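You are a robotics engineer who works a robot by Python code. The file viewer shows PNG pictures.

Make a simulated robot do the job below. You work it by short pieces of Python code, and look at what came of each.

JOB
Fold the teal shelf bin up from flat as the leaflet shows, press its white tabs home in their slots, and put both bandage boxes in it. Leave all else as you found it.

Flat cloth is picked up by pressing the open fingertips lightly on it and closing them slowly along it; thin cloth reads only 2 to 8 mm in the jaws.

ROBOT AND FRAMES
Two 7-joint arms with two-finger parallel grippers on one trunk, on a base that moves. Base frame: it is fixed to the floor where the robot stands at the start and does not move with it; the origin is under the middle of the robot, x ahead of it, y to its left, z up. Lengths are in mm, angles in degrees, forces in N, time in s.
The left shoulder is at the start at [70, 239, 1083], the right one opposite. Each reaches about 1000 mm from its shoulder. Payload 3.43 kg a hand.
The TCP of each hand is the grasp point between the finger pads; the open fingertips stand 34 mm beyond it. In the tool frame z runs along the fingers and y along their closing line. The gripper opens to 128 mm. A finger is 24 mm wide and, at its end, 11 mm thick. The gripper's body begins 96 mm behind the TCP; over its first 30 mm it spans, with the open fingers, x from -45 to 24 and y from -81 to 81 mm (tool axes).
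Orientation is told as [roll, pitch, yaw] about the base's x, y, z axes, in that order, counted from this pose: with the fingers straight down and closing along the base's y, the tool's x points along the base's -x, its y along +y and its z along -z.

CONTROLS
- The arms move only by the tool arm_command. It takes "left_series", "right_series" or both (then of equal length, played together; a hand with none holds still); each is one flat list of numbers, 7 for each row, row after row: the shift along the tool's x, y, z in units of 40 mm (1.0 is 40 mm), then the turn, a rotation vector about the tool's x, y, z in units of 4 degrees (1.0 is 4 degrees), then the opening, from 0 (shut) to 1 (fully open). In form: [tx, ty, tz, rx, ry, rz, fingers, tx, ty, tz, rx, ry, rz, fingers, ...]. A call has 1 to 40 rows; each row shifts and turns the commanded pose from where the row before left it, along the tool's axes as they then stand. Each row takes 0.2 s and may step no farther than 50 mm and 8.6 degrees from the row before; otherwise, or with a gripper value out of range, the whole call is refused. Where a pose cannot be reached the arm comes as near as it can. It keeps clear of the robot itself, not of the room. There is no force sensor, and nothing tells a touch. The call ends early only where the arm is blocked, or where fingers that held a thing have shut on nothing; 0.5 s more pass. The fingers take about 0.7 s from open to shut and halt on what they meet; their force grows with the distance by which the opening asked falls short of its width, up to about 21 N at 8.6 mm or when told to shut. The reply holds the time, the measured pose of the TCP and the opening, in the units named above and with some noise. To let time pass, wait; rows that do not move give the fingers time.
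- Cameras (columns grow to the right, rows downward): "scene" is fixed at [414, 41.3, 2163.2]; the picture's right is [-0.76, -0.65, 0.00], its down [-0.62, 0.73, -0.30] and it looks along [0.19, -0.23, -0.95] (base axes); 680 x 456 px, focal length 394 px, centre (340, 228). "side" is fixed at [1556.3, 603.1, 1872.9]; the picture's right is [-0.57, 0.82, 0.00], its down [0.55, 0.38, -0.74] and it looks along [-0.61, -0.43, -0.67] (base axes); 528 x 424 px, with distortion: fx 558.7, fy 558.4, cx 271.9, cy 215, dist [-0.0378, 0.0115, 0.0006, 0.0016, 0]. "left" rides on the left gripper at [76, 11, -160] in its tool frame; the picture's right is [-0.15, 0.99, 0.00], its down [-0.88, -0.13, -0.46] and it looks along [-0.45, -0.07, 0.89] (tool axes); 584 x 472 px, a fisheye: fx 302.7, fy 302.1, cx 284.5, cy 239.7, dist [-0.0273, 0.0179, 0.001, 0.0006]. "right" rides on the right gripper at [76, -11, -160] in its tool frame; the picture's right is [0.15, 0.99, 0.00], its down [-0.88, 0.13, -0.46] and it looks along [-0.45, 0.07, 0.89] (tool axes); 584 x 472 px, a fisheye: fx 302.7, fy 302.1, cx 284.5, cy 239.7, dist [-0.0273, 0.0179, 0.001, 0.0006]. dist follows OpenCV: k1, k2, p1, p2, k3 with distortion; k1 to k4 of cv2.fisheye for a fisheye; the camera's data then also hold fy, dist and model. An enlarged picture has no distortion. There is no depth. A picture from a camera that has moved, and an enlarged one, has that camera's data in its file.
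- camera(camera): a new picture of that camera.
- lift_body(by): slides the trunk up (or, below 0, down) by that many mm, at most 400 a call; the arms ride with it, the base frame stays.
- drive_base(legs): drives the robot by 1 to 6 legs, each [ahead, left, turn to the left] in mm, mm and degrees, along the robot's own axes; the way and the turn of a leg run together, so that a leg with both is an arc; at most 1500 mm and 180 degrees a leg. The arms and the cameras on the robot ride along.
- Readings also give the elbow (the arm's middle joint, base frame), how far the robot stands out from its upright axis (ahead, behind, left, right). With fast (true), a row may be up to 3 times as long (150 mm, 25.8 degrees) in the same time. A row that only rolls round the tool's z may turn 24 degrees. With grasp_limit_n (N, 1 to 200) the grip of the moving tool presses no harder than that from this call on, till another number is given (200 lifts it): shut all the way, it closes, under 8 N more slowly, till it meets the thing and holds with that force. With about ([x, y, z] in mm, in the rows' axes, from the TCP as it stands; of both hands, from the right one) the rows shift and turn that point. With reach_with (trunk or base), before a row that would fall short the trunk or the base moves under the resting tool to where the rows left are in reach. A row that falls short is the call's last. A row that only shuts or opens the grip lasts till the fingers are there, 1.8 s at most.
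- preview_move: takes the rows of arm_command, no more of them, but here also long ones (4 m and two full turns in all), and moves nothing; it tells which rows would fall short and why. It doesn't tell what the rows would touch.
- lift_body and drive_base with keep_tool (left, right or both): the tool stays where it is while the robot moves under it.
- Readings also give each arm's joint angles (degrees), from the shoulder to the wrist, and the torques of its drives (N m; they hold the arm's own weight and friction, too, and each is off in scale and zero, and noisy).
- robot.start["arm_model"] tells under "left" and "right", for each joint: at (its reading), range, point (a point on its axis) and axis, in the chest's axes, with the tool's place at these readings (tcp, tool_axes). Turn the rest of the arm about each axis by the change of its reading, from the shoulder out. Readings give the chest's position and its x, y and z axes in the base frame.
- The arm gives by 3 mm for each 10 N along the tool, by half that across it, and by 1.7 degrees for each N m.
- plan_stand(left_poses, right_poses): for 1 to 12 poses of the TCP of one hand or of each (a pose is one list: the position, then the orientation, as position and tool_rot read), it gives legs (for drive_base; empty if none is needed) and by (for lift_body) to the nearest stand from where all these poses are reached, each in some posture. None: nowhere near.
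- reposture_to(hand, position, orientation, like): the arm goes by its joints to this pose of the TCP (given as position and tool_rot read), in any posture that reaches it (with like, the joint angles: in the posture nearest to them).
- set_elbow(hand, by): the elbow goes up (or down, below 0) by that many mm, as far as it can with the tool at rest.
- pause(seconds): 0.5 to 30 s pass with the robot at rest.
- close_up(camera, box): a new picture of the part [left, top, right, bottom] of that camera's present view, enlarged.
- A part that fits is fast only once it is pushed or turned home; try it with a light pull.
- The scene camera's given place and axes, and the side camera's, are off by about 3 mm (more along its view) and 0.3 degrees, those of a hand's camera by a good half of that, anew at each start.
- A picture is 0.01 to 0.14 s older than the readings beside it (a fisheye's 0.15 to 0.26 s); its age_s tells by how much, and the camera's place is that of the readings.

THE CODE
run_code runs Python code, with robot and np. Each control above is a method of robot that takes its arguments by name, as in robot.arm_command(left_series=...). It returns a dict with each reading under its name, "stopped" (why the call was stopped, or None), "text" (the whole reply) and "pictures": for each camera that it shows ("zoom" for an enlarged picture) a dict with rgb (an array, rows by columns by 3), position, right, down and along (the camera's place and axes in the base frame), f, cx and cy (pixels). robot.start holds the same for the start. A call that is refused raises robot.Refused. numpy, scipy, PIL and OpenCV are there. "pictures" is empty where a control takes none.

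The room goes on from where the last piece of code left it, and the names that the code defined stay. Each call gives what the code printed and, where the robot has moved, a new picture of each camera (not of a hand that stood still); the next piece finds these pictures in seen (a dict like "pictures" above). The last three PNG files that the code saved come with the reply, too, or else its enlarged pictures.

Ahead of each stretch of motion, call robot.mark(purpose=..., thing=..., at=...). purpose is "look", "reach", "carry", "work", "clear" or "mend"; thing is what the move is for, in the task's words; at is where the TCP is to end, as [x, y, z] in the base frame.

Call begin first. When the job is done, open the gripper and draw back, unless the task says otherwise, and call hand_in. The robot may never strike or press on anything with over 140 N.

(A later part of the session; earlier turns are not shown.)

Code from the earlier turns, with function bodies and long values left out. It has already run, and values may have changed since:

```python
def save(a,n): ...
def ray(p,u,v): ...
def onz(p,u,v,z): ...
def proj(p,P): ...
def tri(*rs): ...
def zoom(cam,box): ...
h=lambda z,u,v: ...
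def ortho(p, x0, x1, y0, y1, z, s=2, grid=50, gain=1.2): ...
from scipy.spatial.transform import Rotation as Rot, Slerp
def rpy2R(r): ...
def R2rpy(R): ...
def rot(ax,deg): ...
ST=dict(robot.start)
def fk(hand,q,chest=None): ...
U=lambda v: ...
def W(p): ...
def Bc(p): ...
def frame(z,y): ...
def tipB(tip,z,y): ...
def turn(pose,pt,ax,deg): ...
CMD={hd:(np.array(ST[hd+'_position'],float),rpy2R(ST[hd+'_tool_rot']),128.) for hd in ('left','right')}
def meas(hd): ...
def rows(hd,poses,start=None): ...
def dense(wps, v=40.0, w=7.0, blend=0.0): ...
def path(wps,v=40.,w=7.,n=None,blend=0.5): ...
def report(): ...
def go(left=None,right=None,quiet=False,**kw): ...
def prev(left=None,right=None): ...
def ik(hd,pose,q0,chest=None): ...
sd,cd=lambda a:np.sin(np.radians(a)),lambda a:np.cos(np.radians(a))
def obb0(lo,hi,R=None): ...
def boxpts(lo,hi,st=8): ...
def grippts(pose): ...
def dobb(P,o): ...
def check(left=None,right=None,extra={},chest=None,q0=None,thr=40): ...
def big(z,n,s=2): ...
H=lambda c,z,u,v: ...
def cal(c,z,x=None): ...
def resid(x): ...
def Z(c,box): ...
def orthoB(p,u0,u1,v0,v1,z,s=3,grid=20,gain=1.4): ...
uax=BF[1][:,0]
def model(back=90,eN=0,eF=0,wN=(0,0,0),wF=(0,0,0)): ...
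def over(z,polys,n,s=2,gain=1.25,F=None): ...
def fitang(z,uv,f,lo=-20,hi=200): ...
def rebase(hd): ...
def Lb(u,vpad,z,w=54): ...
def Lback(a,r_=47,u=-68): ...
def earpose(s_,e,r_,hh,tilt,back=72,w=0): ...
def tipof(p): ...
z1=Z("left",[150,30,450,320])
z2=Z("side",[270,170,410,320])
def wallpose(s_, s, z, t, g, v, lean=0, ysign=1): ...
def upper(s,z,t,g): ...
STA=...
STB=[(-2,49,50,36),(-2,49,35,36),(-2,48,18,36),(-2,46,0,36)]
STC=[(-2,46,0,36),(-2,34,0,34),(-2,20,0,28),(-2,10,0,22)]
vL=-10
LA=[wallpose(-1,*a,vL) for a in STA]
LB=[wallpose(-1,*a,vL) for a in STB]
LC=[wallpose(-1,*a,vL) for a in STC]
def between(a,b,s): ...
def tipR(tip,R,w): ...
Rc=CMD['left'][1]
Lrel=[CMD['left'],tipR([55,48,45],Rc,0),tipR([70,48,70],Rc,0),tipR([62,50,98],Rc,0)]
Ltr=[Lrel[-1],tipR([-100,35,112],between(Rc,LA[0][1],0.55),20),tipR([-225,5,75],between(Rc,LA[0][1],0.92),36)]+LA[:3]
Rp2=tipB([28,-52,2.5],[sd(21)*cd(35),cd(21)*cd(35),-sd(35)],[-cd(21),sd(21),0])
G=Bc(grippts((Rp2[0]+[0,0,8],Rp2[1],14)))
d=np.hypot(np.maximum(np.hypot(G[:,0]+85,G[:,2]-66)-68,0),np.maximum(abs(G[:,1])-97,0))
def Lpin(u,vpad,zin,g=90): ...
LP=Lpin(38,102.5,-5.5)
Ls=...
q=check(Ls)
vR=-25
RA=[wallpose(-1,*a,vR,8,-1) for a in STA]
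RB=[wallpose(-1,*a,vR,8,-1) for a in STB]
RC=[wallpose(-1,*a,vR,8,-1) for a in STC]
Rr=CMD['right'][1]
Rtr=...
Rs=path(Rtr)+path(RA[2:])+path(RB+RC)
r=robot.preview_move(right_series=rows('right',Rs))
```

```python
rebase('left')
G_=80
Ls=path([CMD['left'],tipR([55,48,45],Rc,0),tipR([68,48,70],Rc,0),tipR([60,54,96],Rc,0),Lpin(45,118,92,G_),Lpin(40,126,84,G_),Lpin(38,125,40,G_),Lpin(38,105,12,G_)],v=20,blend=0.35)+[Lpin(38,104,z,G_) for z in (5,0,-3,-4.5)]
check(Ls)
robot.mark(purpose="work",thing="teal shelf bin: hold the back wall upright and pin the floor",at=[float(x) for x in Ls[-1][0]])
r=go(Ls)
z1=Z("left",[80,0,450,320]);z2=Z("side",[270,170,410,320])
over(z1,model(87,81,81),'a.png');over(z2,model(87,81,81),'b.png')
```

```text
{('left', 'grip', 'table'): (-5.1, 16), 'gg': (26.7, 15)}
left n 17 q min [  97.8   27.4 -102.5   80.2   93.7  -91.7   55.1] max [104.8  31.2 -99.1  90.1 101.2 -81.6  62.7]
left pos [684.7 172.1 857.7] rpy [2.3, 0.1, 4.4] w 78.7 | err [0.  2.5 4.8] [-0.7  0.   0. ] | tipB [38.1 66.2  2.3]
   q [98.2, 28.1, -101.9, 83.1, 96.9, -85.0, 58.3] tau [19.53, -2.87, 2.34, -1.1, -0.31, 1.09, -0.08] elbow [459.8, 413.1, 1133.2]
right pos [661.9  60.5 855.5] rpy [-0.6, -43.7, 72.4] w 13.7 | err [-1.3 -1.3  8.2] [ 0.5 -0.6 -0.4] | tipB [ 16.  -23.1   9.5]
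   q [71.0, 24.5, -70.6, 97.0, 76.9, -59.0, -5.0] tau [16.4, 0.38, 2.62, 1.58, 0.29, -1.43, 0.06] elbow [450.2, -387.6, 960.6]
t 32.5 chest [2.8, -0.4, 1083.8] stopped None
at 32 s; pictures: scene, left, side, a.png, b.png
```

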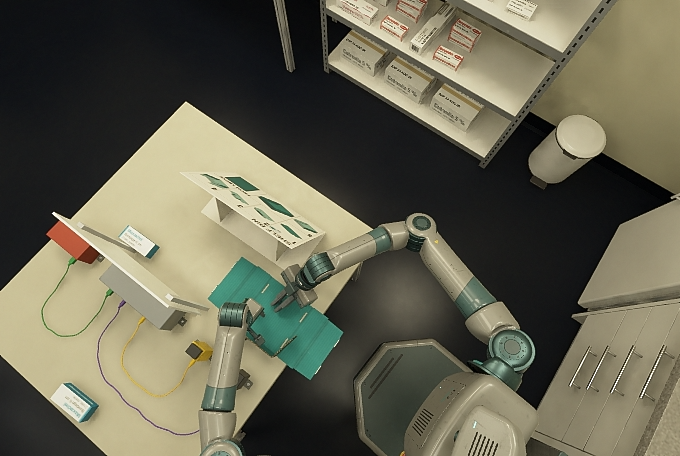

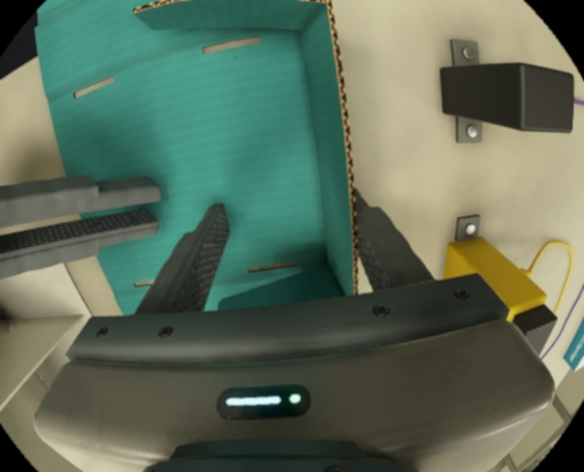

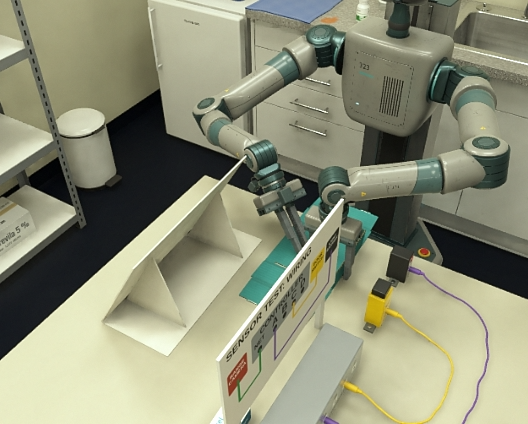

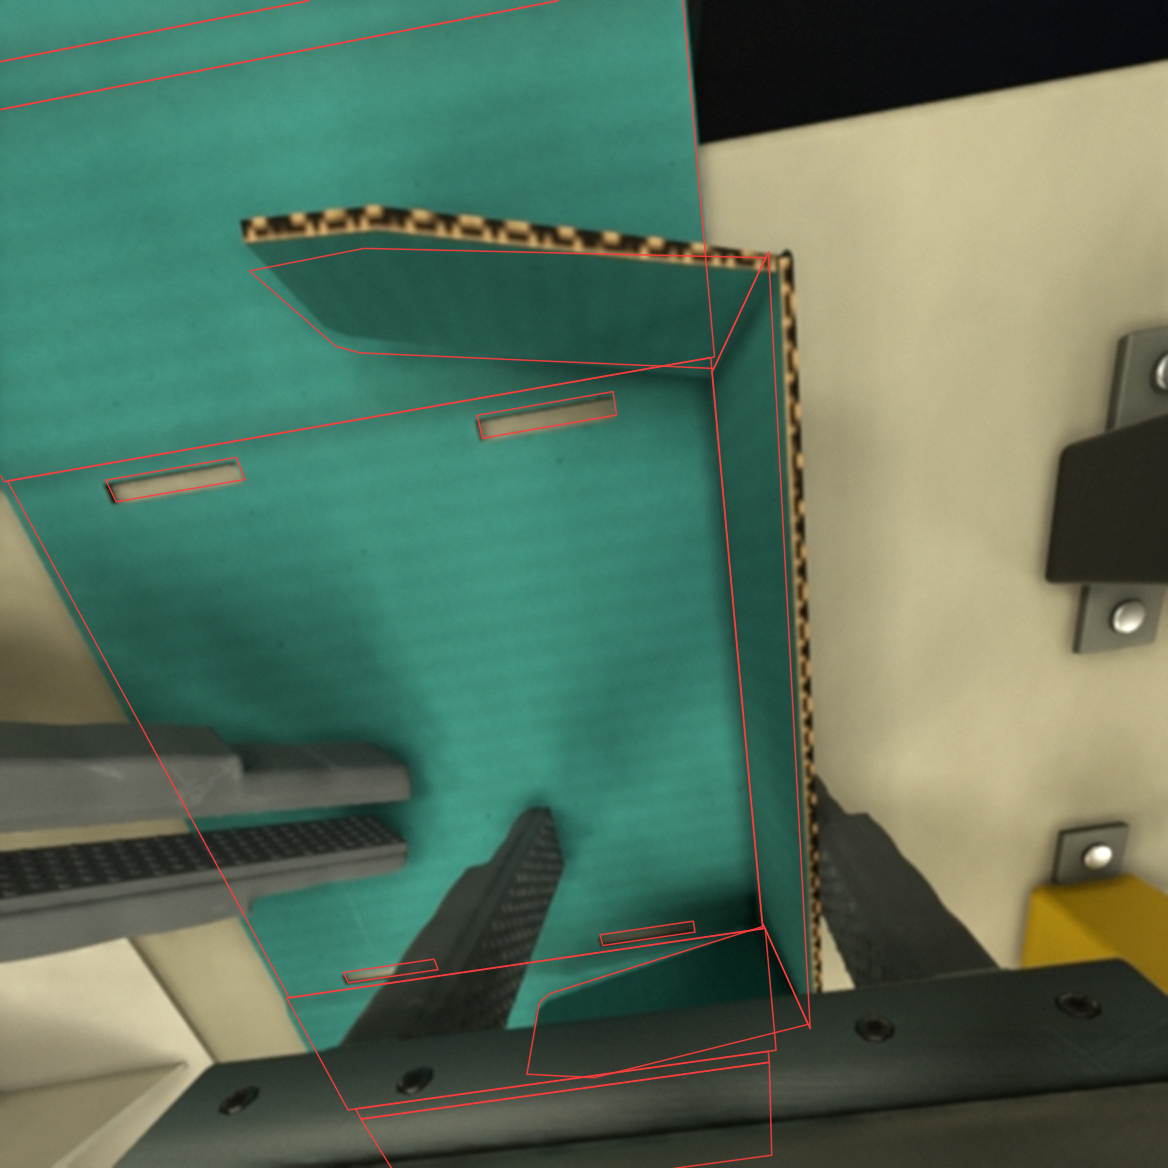

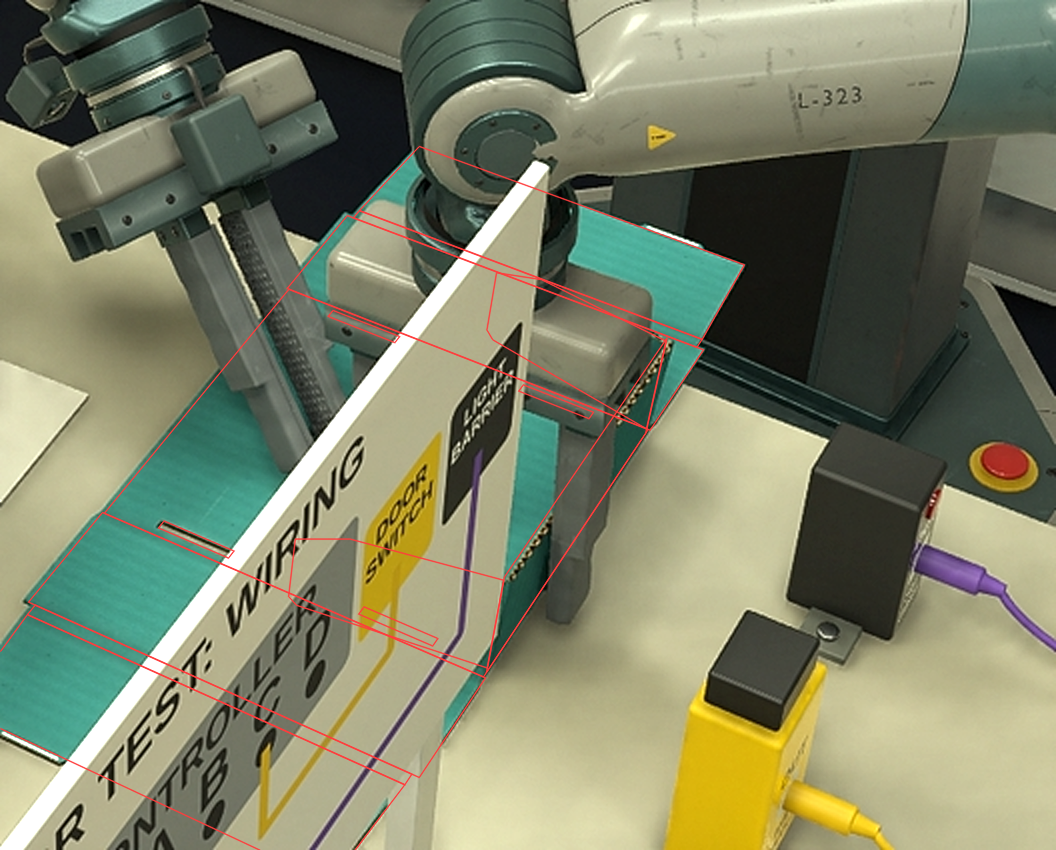

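```python
STA=[upper(-148,8,27,36),upper(-139,-26,28,36),upper(-119,-34,29,36),upper(-112,-8,33,36),upper(-99,20,39,36),upper(-80,46,45,36),upper(-59,68,50,36),upper(-34,81,54,36),upper(-9,85,55,36),(-15,48,54,36),(-3,49,50,36)]
RA=[wallpose(-1,*a,vR,l,-1) for a,l in zip(STA,np.linspace(2,8,len(STA)))]
Rtr=[CMD['right'],tipR([8,-30,35],Rr,14),tipR([-100,-50,60],between(Rr,RA[0][1],0.5),25),tipR([-225,-32,45],between(Rr,RA[0][1],0.92),36)]+RA[:3]
Rs=path(Rtr,v=32,blend=0.4)
check(None,Rs+path(RA[2:])+path(RB+RC))
r=robot.preview_move(right_series=rows('right',(Rs+path(RA[2:])+path(RB+RC))[:40]));print(r['text'])
if 'every row' in r['text']:
    robot.mark(purpose="reach",thing="teal shelf bin: under the near side wall's flap",at=[float(x) for x in Rs[-1][0]])
    r=go([Lpin(38,104,-6,G_)],Rs)
    z1=Z("right",[100,60,480,340]);over(z1,model(84,80,81),'a.png')
```

```text
{('right', 'grip', 'table'): (-0.3, 0), ('right', 'arm', 'leaf'): (26.0, 0), 'gg': (18.0, 31), 'ag': (39.2, 31)}
right n 34 q min [  71.1    1.3 -103.5   92.    36.2 -107.   -13.5] max [ 97.8  25.6 -70.4 138.   95.3 -59.5  38.4]
every row is in reach
left pos [685.1 171.9 857.8] rpy [1.6, 0.1, 4.1] w 78.7 | err [0.4 2.3 6.4] [-1.4 -0.  -0.3] | tipB [38.5 65.5  2.4]
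   q [97.9, 28.3, -101.6, 83.0, 97.0, -84.5, 57.8] tau [18.38, -2.07, 0.8, -0.58, -0.64, 0.94, 0.1] elbow [461.3, 414.2, 1133.7]
right pos [408.1  58.3 803.5] rpy [-29.2, -2.7, 96.1] w 36.2 | err [-0.1 -0.6 -1. ] [-0.1 -0.2  0.1] | tipB [-229.8  -25.6  -47.5]
   q [91.8, 1.6, -106.1, 135.3, 55.5, -94.4, 41.1] tau [17.65, 0.44, 7.46, 0.68, -0.74, -0.19, 0.01] elbow [502.8, -220.2, 1087.5]
t 36.6 chest [1.8, 1.4, 1085.8] stopped None
at 37 s; pictures: scene, right, side, a.png
```

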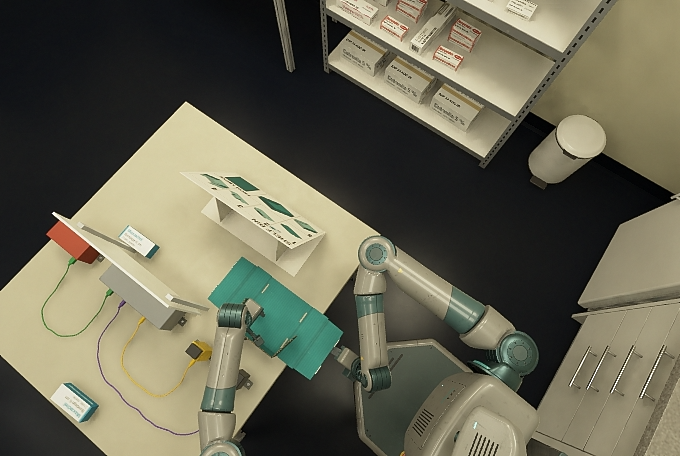

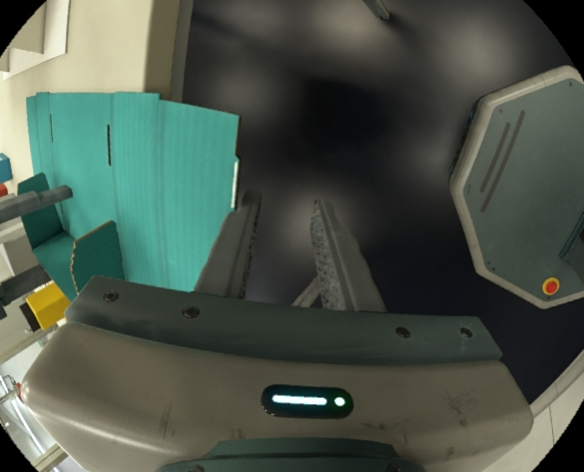

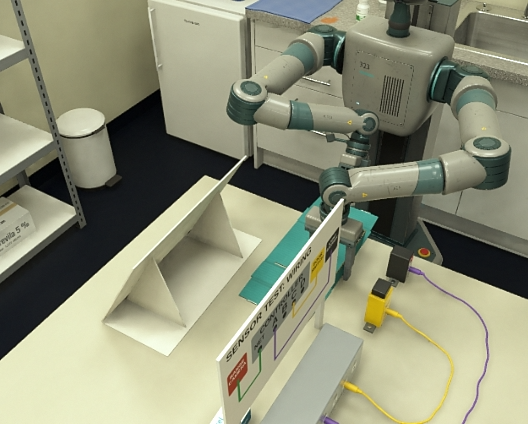

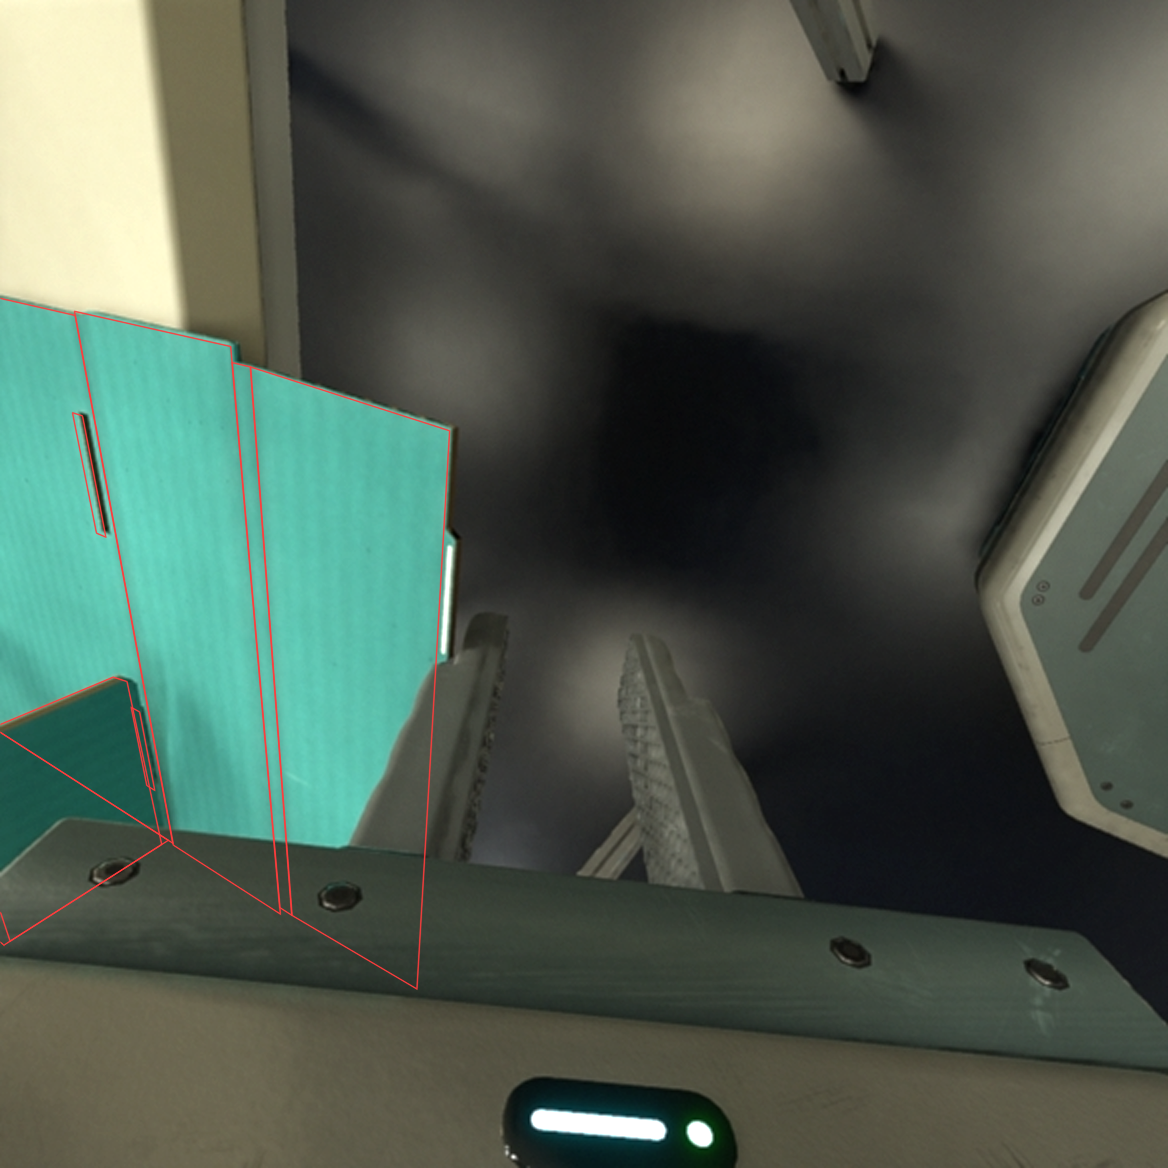

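```python
robot.mark(purpose="work",thing="teal shelf bin: fold the near side wall up",at=[float(x) for x in RA[-1][0]])
Rs=path(RA[2:9],v=22,blend=0.35)
r=go(None,Rs)
z1=Z("right",[130,80,430,330]);over(z1,model(84,80,81,(70,26,24)),'a.png')
z2=Z("side",[270,160,410,310]);over(z2,model(84,80,81,(70,26,24)),'b.png')
```

```text
left pos [686.7 172.6 857.8] rpy [1.5, -0.1, 4.5] w 79.3 | err [2.  3.  6.4] [-1.5 -0.2  0.1] | tipB [40.3 66.   2.4]
   q [97.9, 28.4, -101.6, 83.1, 96.9, -84.3, 58.1] tau [17.87, -2.34, 0.43, 0.72, -0.15, 0.16, 0.0] elbow [457.7, 415.9, 1131.6]
right pos [512.1  63.8 904.1] rpy [-55.3, -3.7, 100.0] w 35.9 | err [-2.5 -1.1 -0.4] [-0.2 -0.1  0. ] | tipB [-114.5  -26.    63.4]
   q [105.5, 3.4, -112.0, 134.9, 38.8, -94.9, 40.6] tau [18.98, 1.67, 7.31, -1.26, -0.78, -1.11, 0.13] elbow [487.9, -233.5, 1189.0]
t 38.8 chest [3.1, 0.7, 1083.3] stopped None
at 39 s; pictures: scene, right, side, a.png, b.png
```

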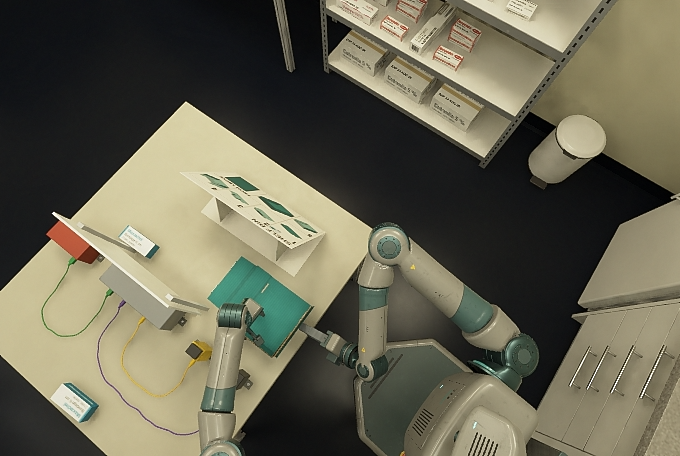

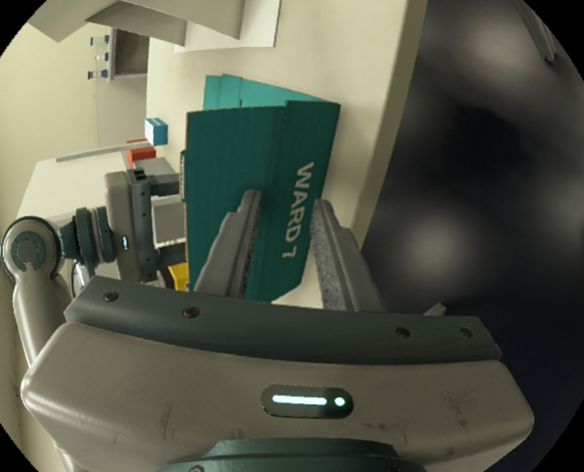

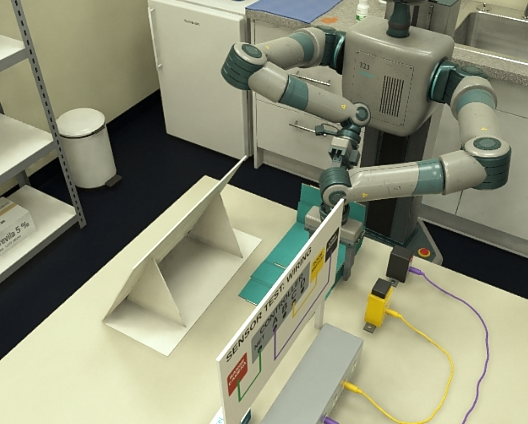

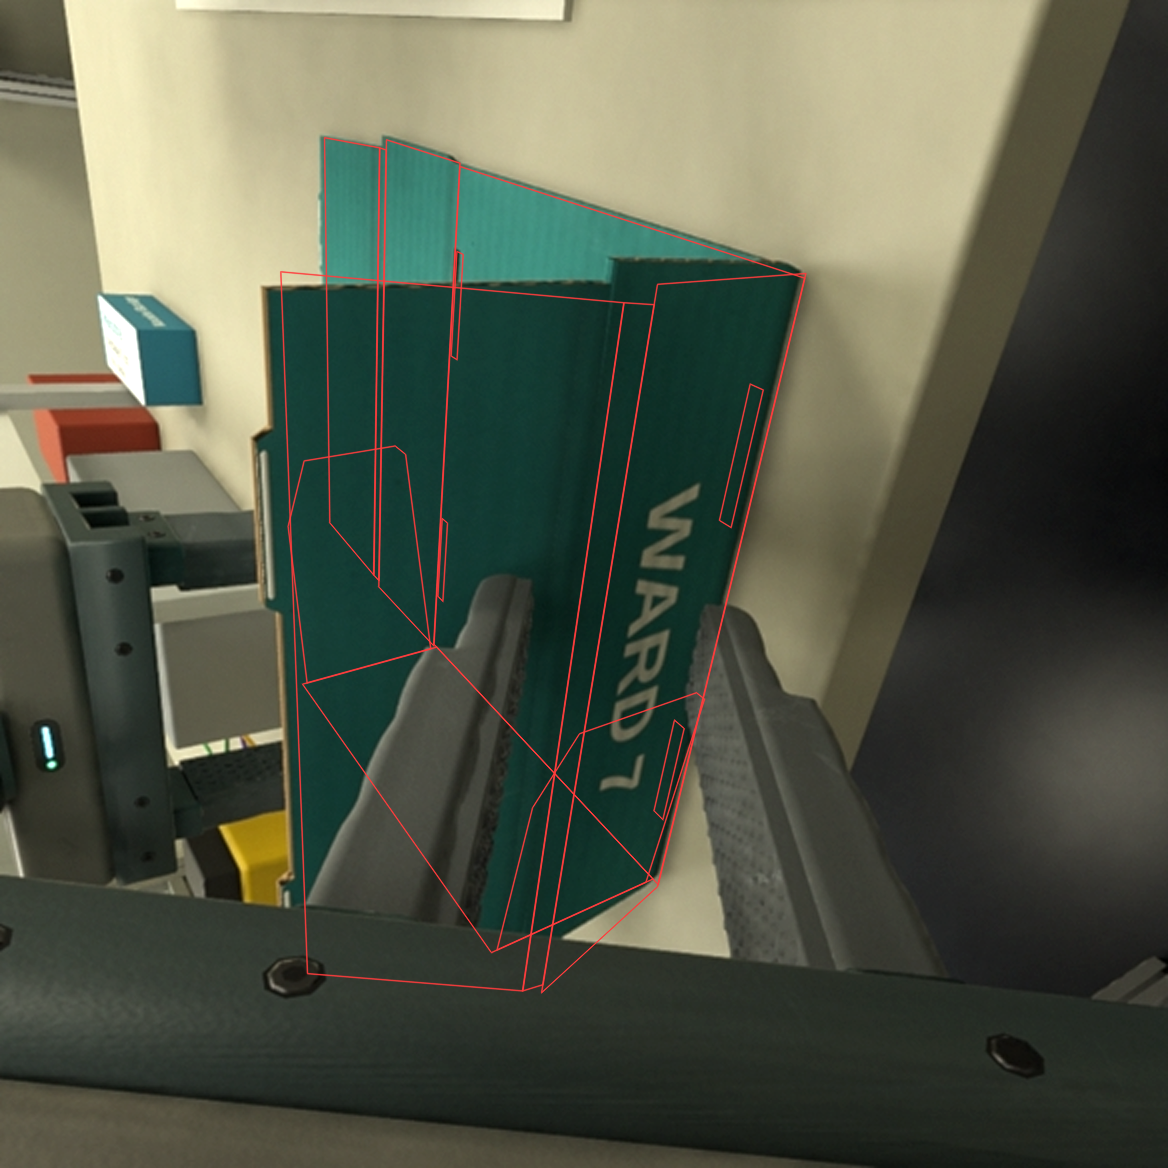

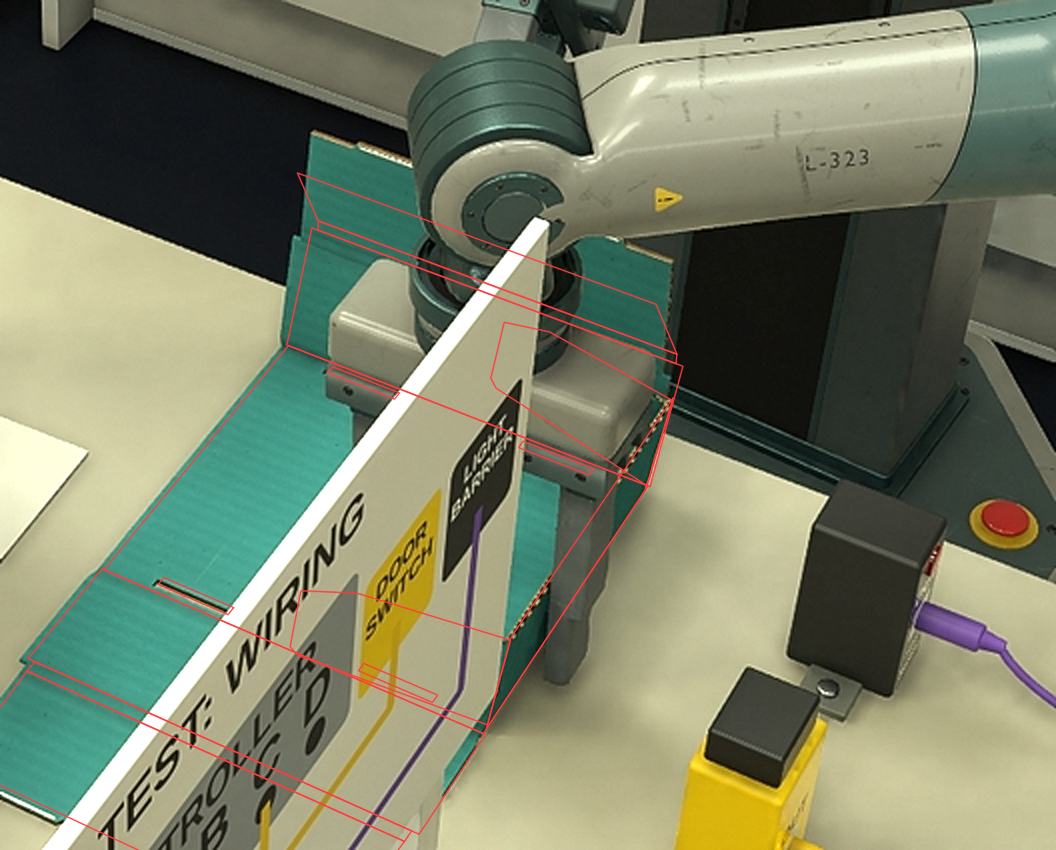

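```python
def Lpin2(zin,roll):
    p=Lpin(38,104,zin,G_);pt=W([38,104-G_-4,zin]);return (*turn(p,pt,uax,roll),G_)
ST2=[(-27,50,64,54),(-13,50,67,57),(-3,50,65,57),(-2,50,50,52),(-2,49,35,47)]
R2=[wallpose(-1,*a,vR,8,-1) for a in ST2]
Rs=path([CMD['right']]+R2,v=12,w=5.5,blend=0.35)
Ls=[Lpin2(-8.5,0.8),Lpin2(-11,1.6)]
check(Ls,Rs);r=robot.preview_move(right_series=rows('right',Rs));print(r['text'])
if 'every row' in r['text']:
    robot.mark(purpose="work",thing="teal shelf bin: roll the near flap in over the ear",at=[float(x) for x in RC[-1][0]])
    r=go(Ls,Rs)
    z1=Z("right",[130,80,430,330]);over(z1,model(84,90,81,(89,38,36)),'a.png')
    z2=Z("side",[270,160,410,310]);over(z2,model(84,90,81,(89,38,36)),'b.png')
```

```text
{('left', 'grip', 'table'): (-11.8, 1), ('right', 'grip', 'table'): (39.2, 0)}
left n 2 q min [  97.4   26.3 -103.1   81.8   95.7  -85.3   58.5] max [  97.4   26.8 -102.7   82.    96.   -85.    58.7]
right n 11 q min [ 104.8    1.3 -118.4  119.2   26.1 -100.1   19.8] max [ 109.2   11.1 -107.4  135.    62.6  -70.6   43.1]
every row is in reach
left pos [687.3 171.5 858.3] rpy [2.5, -0.3, 4.5] w 79.0 | err [ 2.5  3.  10.7] [-2.1 -0.5  0.1] | tipB [40.9 65.5  2.9]
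   q [98.1, 27.9, -101.9, 83.0, 96.5, -84.9, 58.5] tau [13.06, -3.22, -1.14, 0.68, -0.04, 0.26, 0.02] elbow [463.3, 411.0, 1134.0]
right pos [562.2  66.5 914.4] rpy [-36.0, -6.3, 99.0] w 47.3 | err [-1.9 -1.5  2.9] [-0.1 -0.8 -0.1] | tipB [-72.4 -26.5  65.7]
   q [109.5, 11.2, -107.0, 120.5, 62.0, -71.8, 20.8] tau [18.67, 1.71, 7.42, -1.93, -0.17, -0.19, 0.04] elbow [474.4, -292.3, 1215.9]
t 41.8 chest [2.9, 1.5, 1083.7] stopped None
at 42 s; pictures: scene, right, side, a.png, b.png
```

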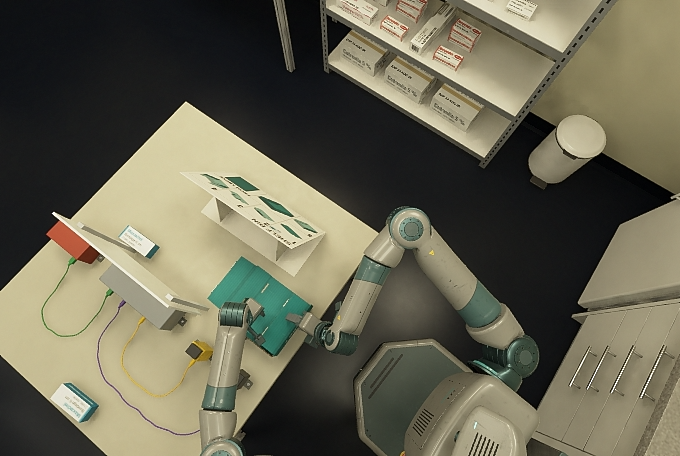

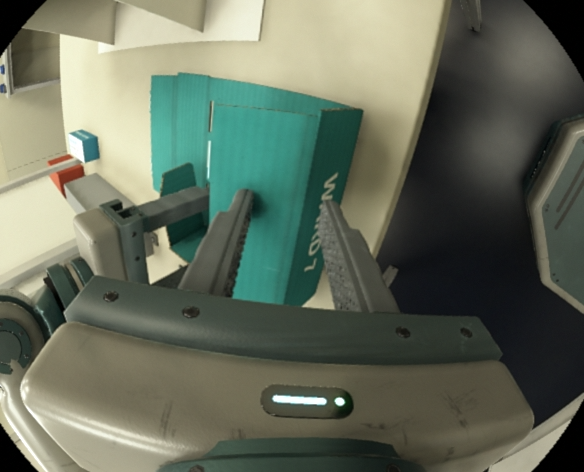

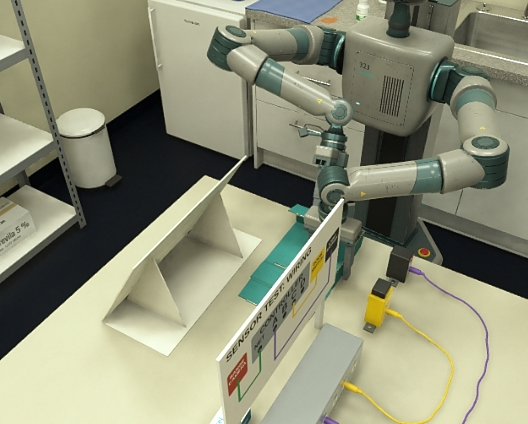

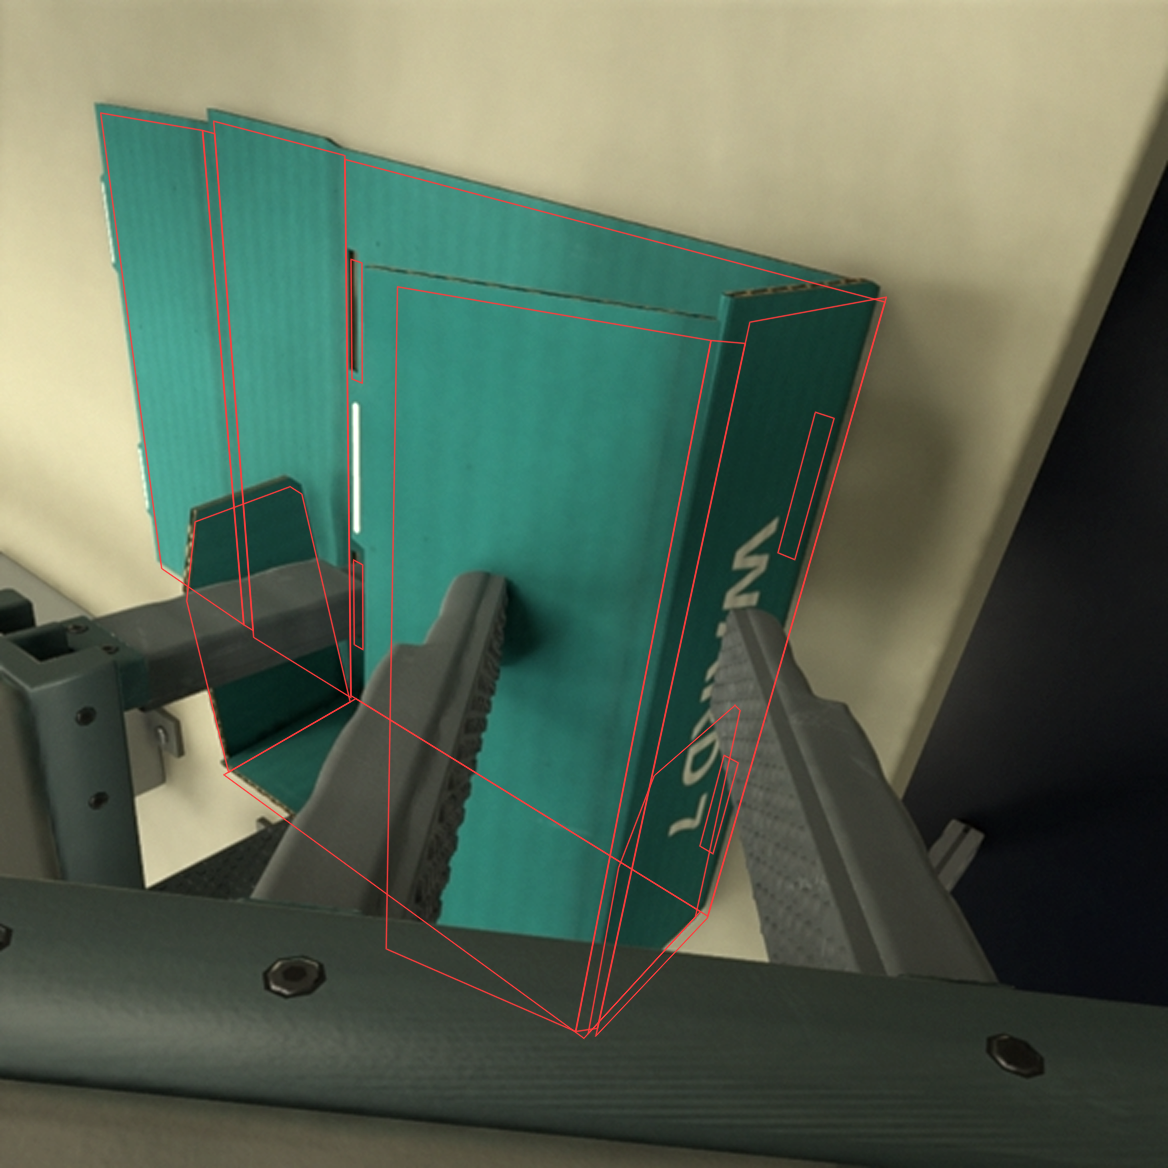

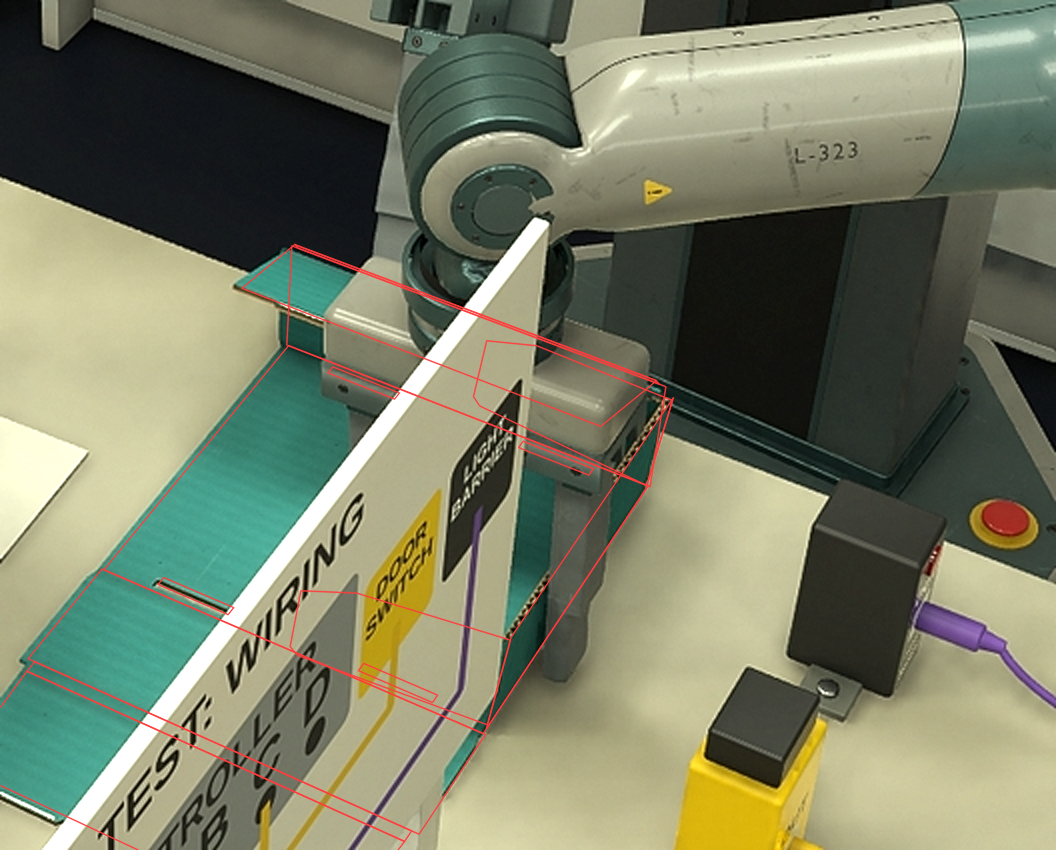

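```python
ST3=[(-1,48,18,44),(-0.5,43,0,42),(-0.5,33,0,38),(-0.5,20,0,30),(-0.5,11,0,24)]
R3=[wallpose(-1,*a,vR,8,-1) for a in ST3]
Rs=path([CMD['right']]+R3,v=10,w=5.5,blend=0.35)
check(None,Rs);r=robot.preview_move(right_series=rows('right',Rs));print(r['text'])
if 'every row' in r['text']:
    r=go(None,Rs)
    z1=Z("right",[170,40,430,300]);over(z1,model(84,90,81,(89,84,82)),'a.png')
    z2=Z("left",[20,0,340,200]);big(z2,'b.png')
```

```text
{('right', 'grip', 'table'): (9.3, 11), 'gg': (11.8, 7), 'ag': (27.0, 7)}
right n 12 q min [ 100.8   10.1 -106.9   90.3   64.4  -73.6  -17. ] max [ 108.9   12.1 -101.2  118.3  104.9  -67.    18.1]
every row is in reach
left pos [687.4 171.2 858.3] rpy [2.6, -0.2, 4.5] w 78.4 | err [ 2.6  2.7 10.7] [-2.  -0.4  0.1] | tipB [40.9 65.2  2.9]
   q [98.2, 27.8, -101.9, 83.1, 96.5, -85.1, 58.7] tau [12.74, -2.46, -1.32, 0.79, -0.19, 0.43, 0.01] elbow [463.3, 411.0, 1134.0]
right pos [580.4  67.6 872.5] rpy [-1.4, -8.1, 94.4] w 26.3 | err [ 2.8 -1.4  6.4] [ 0.2 -1.4 -0.2] | tipB [-73.  -26.6  17.4]
   q [101.8, 10.9, -102.1, 93.7, 101.6, -71.4, -13.9] tau [16.76, -2.32, 4.67, 3.12, 2.52, -0.84, 0.07] elbow [488.1, -289.0, 1163.0]
t 44.9 chest [3.1, 1.3, 1081.1] stopped None
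at 45 s; pictures: scene, right, side, a.png, b.png
```

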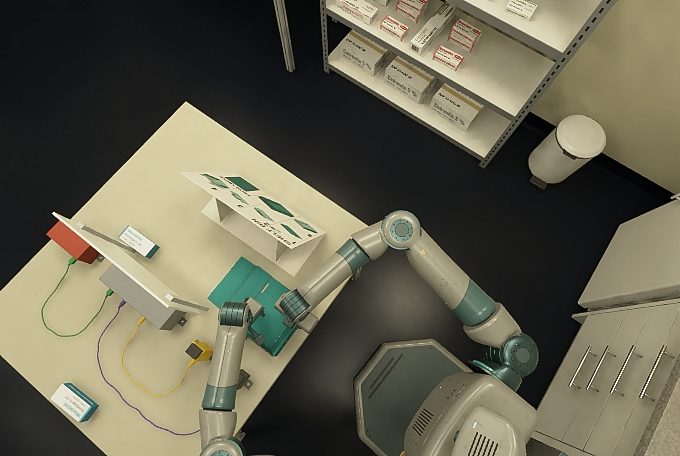

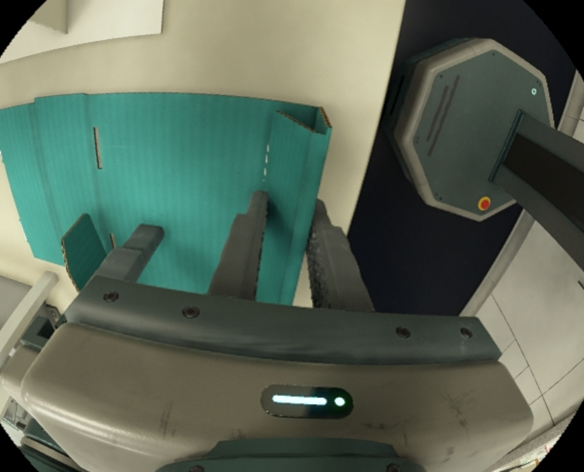

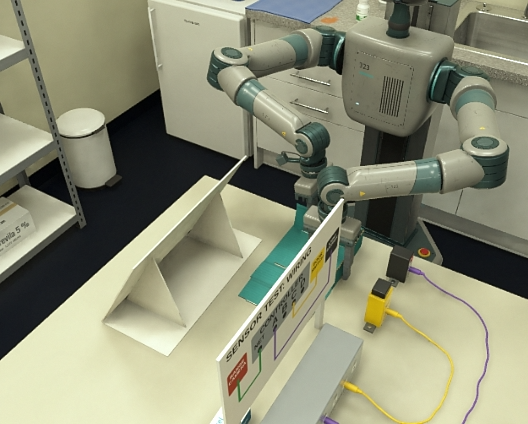

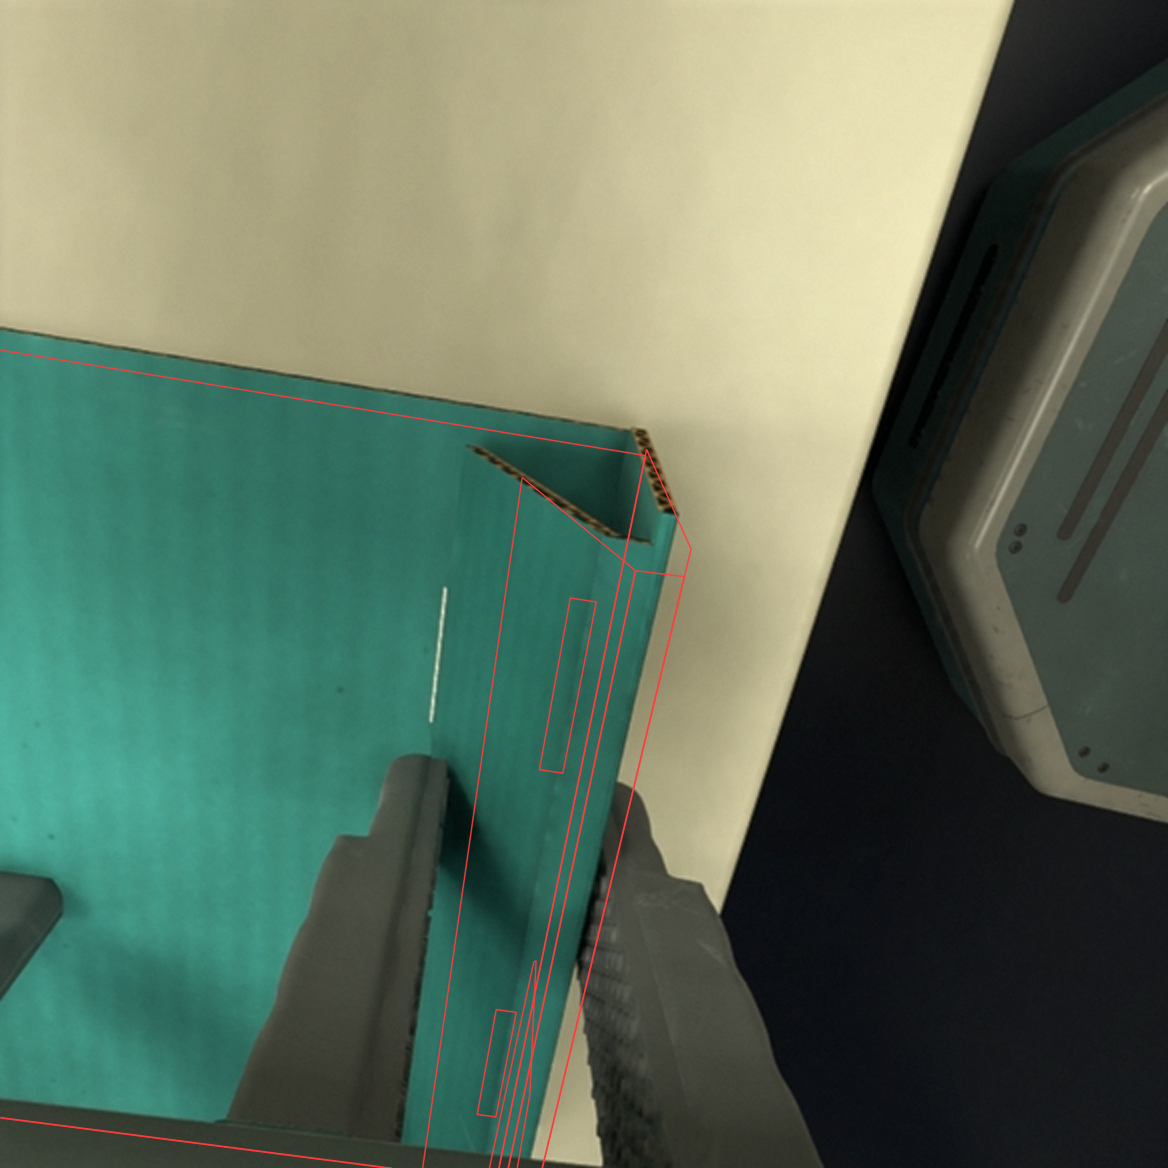

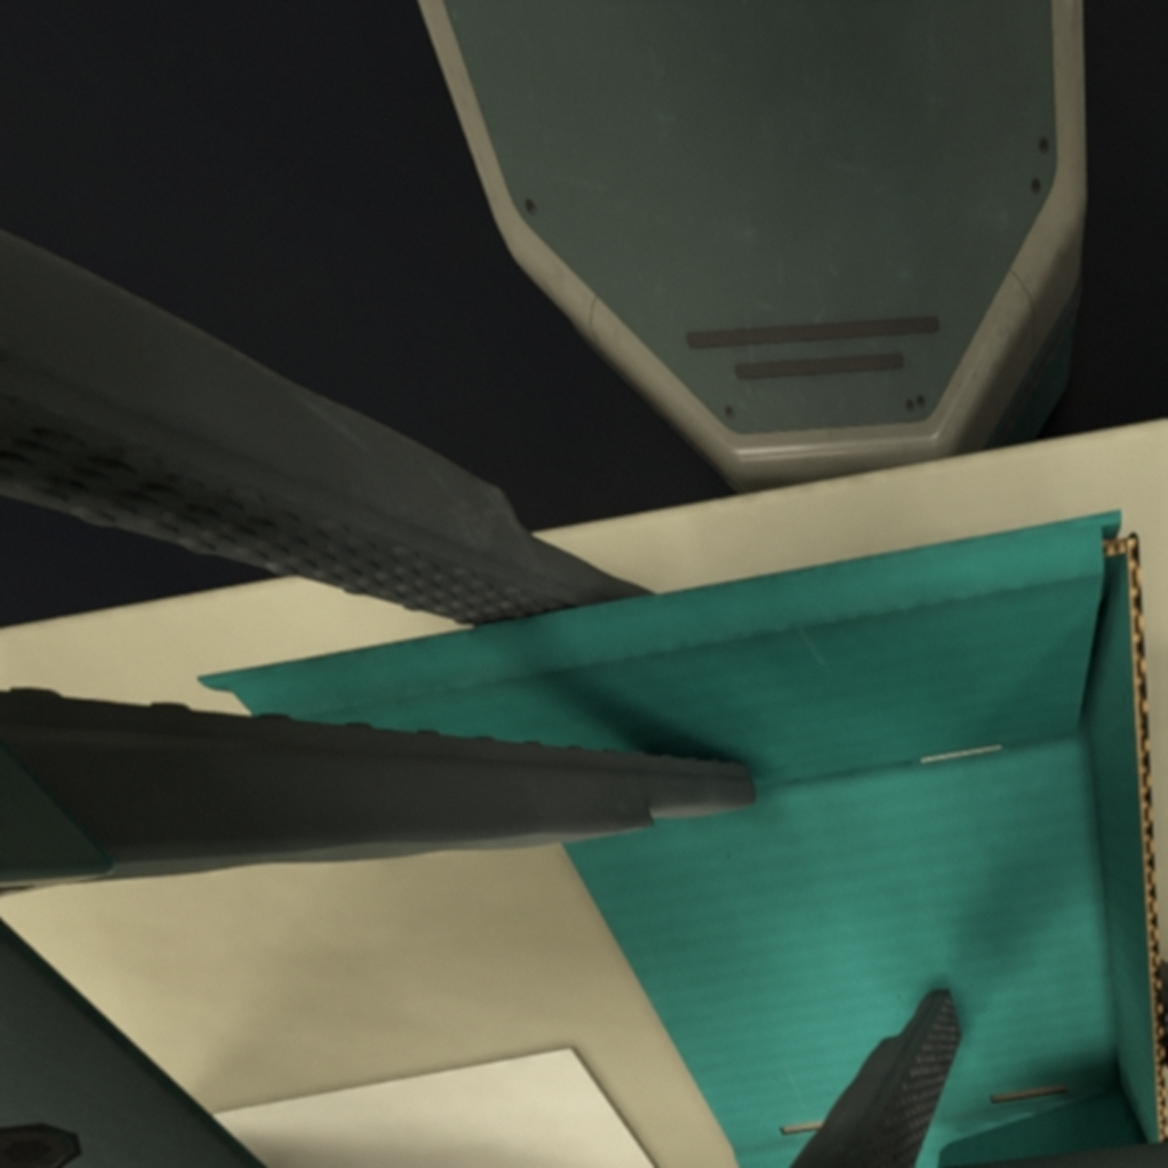

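```python
def cpose(s_,sc,z,g,v,lean,ys): 
    p=wallpose(s_,sc,z,0,0,v,lean,ys);return (p[0],p[1],g)
Rs=[cpose(-1,*a,vR,8,-1) for a in ((11.5,15,23),(10.5,18,19),(9,19,14),(7,19,9),(5.5,19,4),(5,18,0),(5,17,0),(5,17,0))]
robot.mark(purpose="work",thing="white tabs of the near flap: press home in their slots",at=[float(x) for x in Rs[-1][0]])
r=go(None,Rs)
z1=Z("right",[230,70,370,220]);big(z1,'a.png')
z2=Z("left",[20,0,340,200]);big(z2,'b.png')
z3=Z("side",[290,200,360,260]);big(z3,'c.png')
```

```text
left pos [685.  169.9 860.1] rpy [2.6, -0.1, 4.1] w 78.8 | err [ 0.2  1.4 12.5] [-2.  -0.2 -0.3] | tipB [38.4 64.1  4.7]
   q [98.2, 27.8, -101.8, 83.1, 96.6, -85.1, 58.4] tau [12.74, -2.67, -1.34, 0.14, -0.51, 0.5, 0.09] elbow [463.3, 411.0, 1134.0]
right pos [572.8  67.1 874.7] rpy [-1.3, -8.1, 94.4] w 13.7 | err [ 1.7 -1.4  2.6] [ 0.2 -1.3 -0.2] | tipB [-80.6 -26.5  19.6]
   q [102.0, 11.2, -101.8, 95.2, 101.4, -71.5, -12.6] tau [19.39, -0.61, 8.26, 1.77, 2.19, -0.54, 0.13] elbow [488.8, -289.7, 1161.0]
t 46.9 chest [3.0, 1.2, 1081.1] stopped None
at 47 s; pictures: scene, right, side, a.png, b.png, c.png
```

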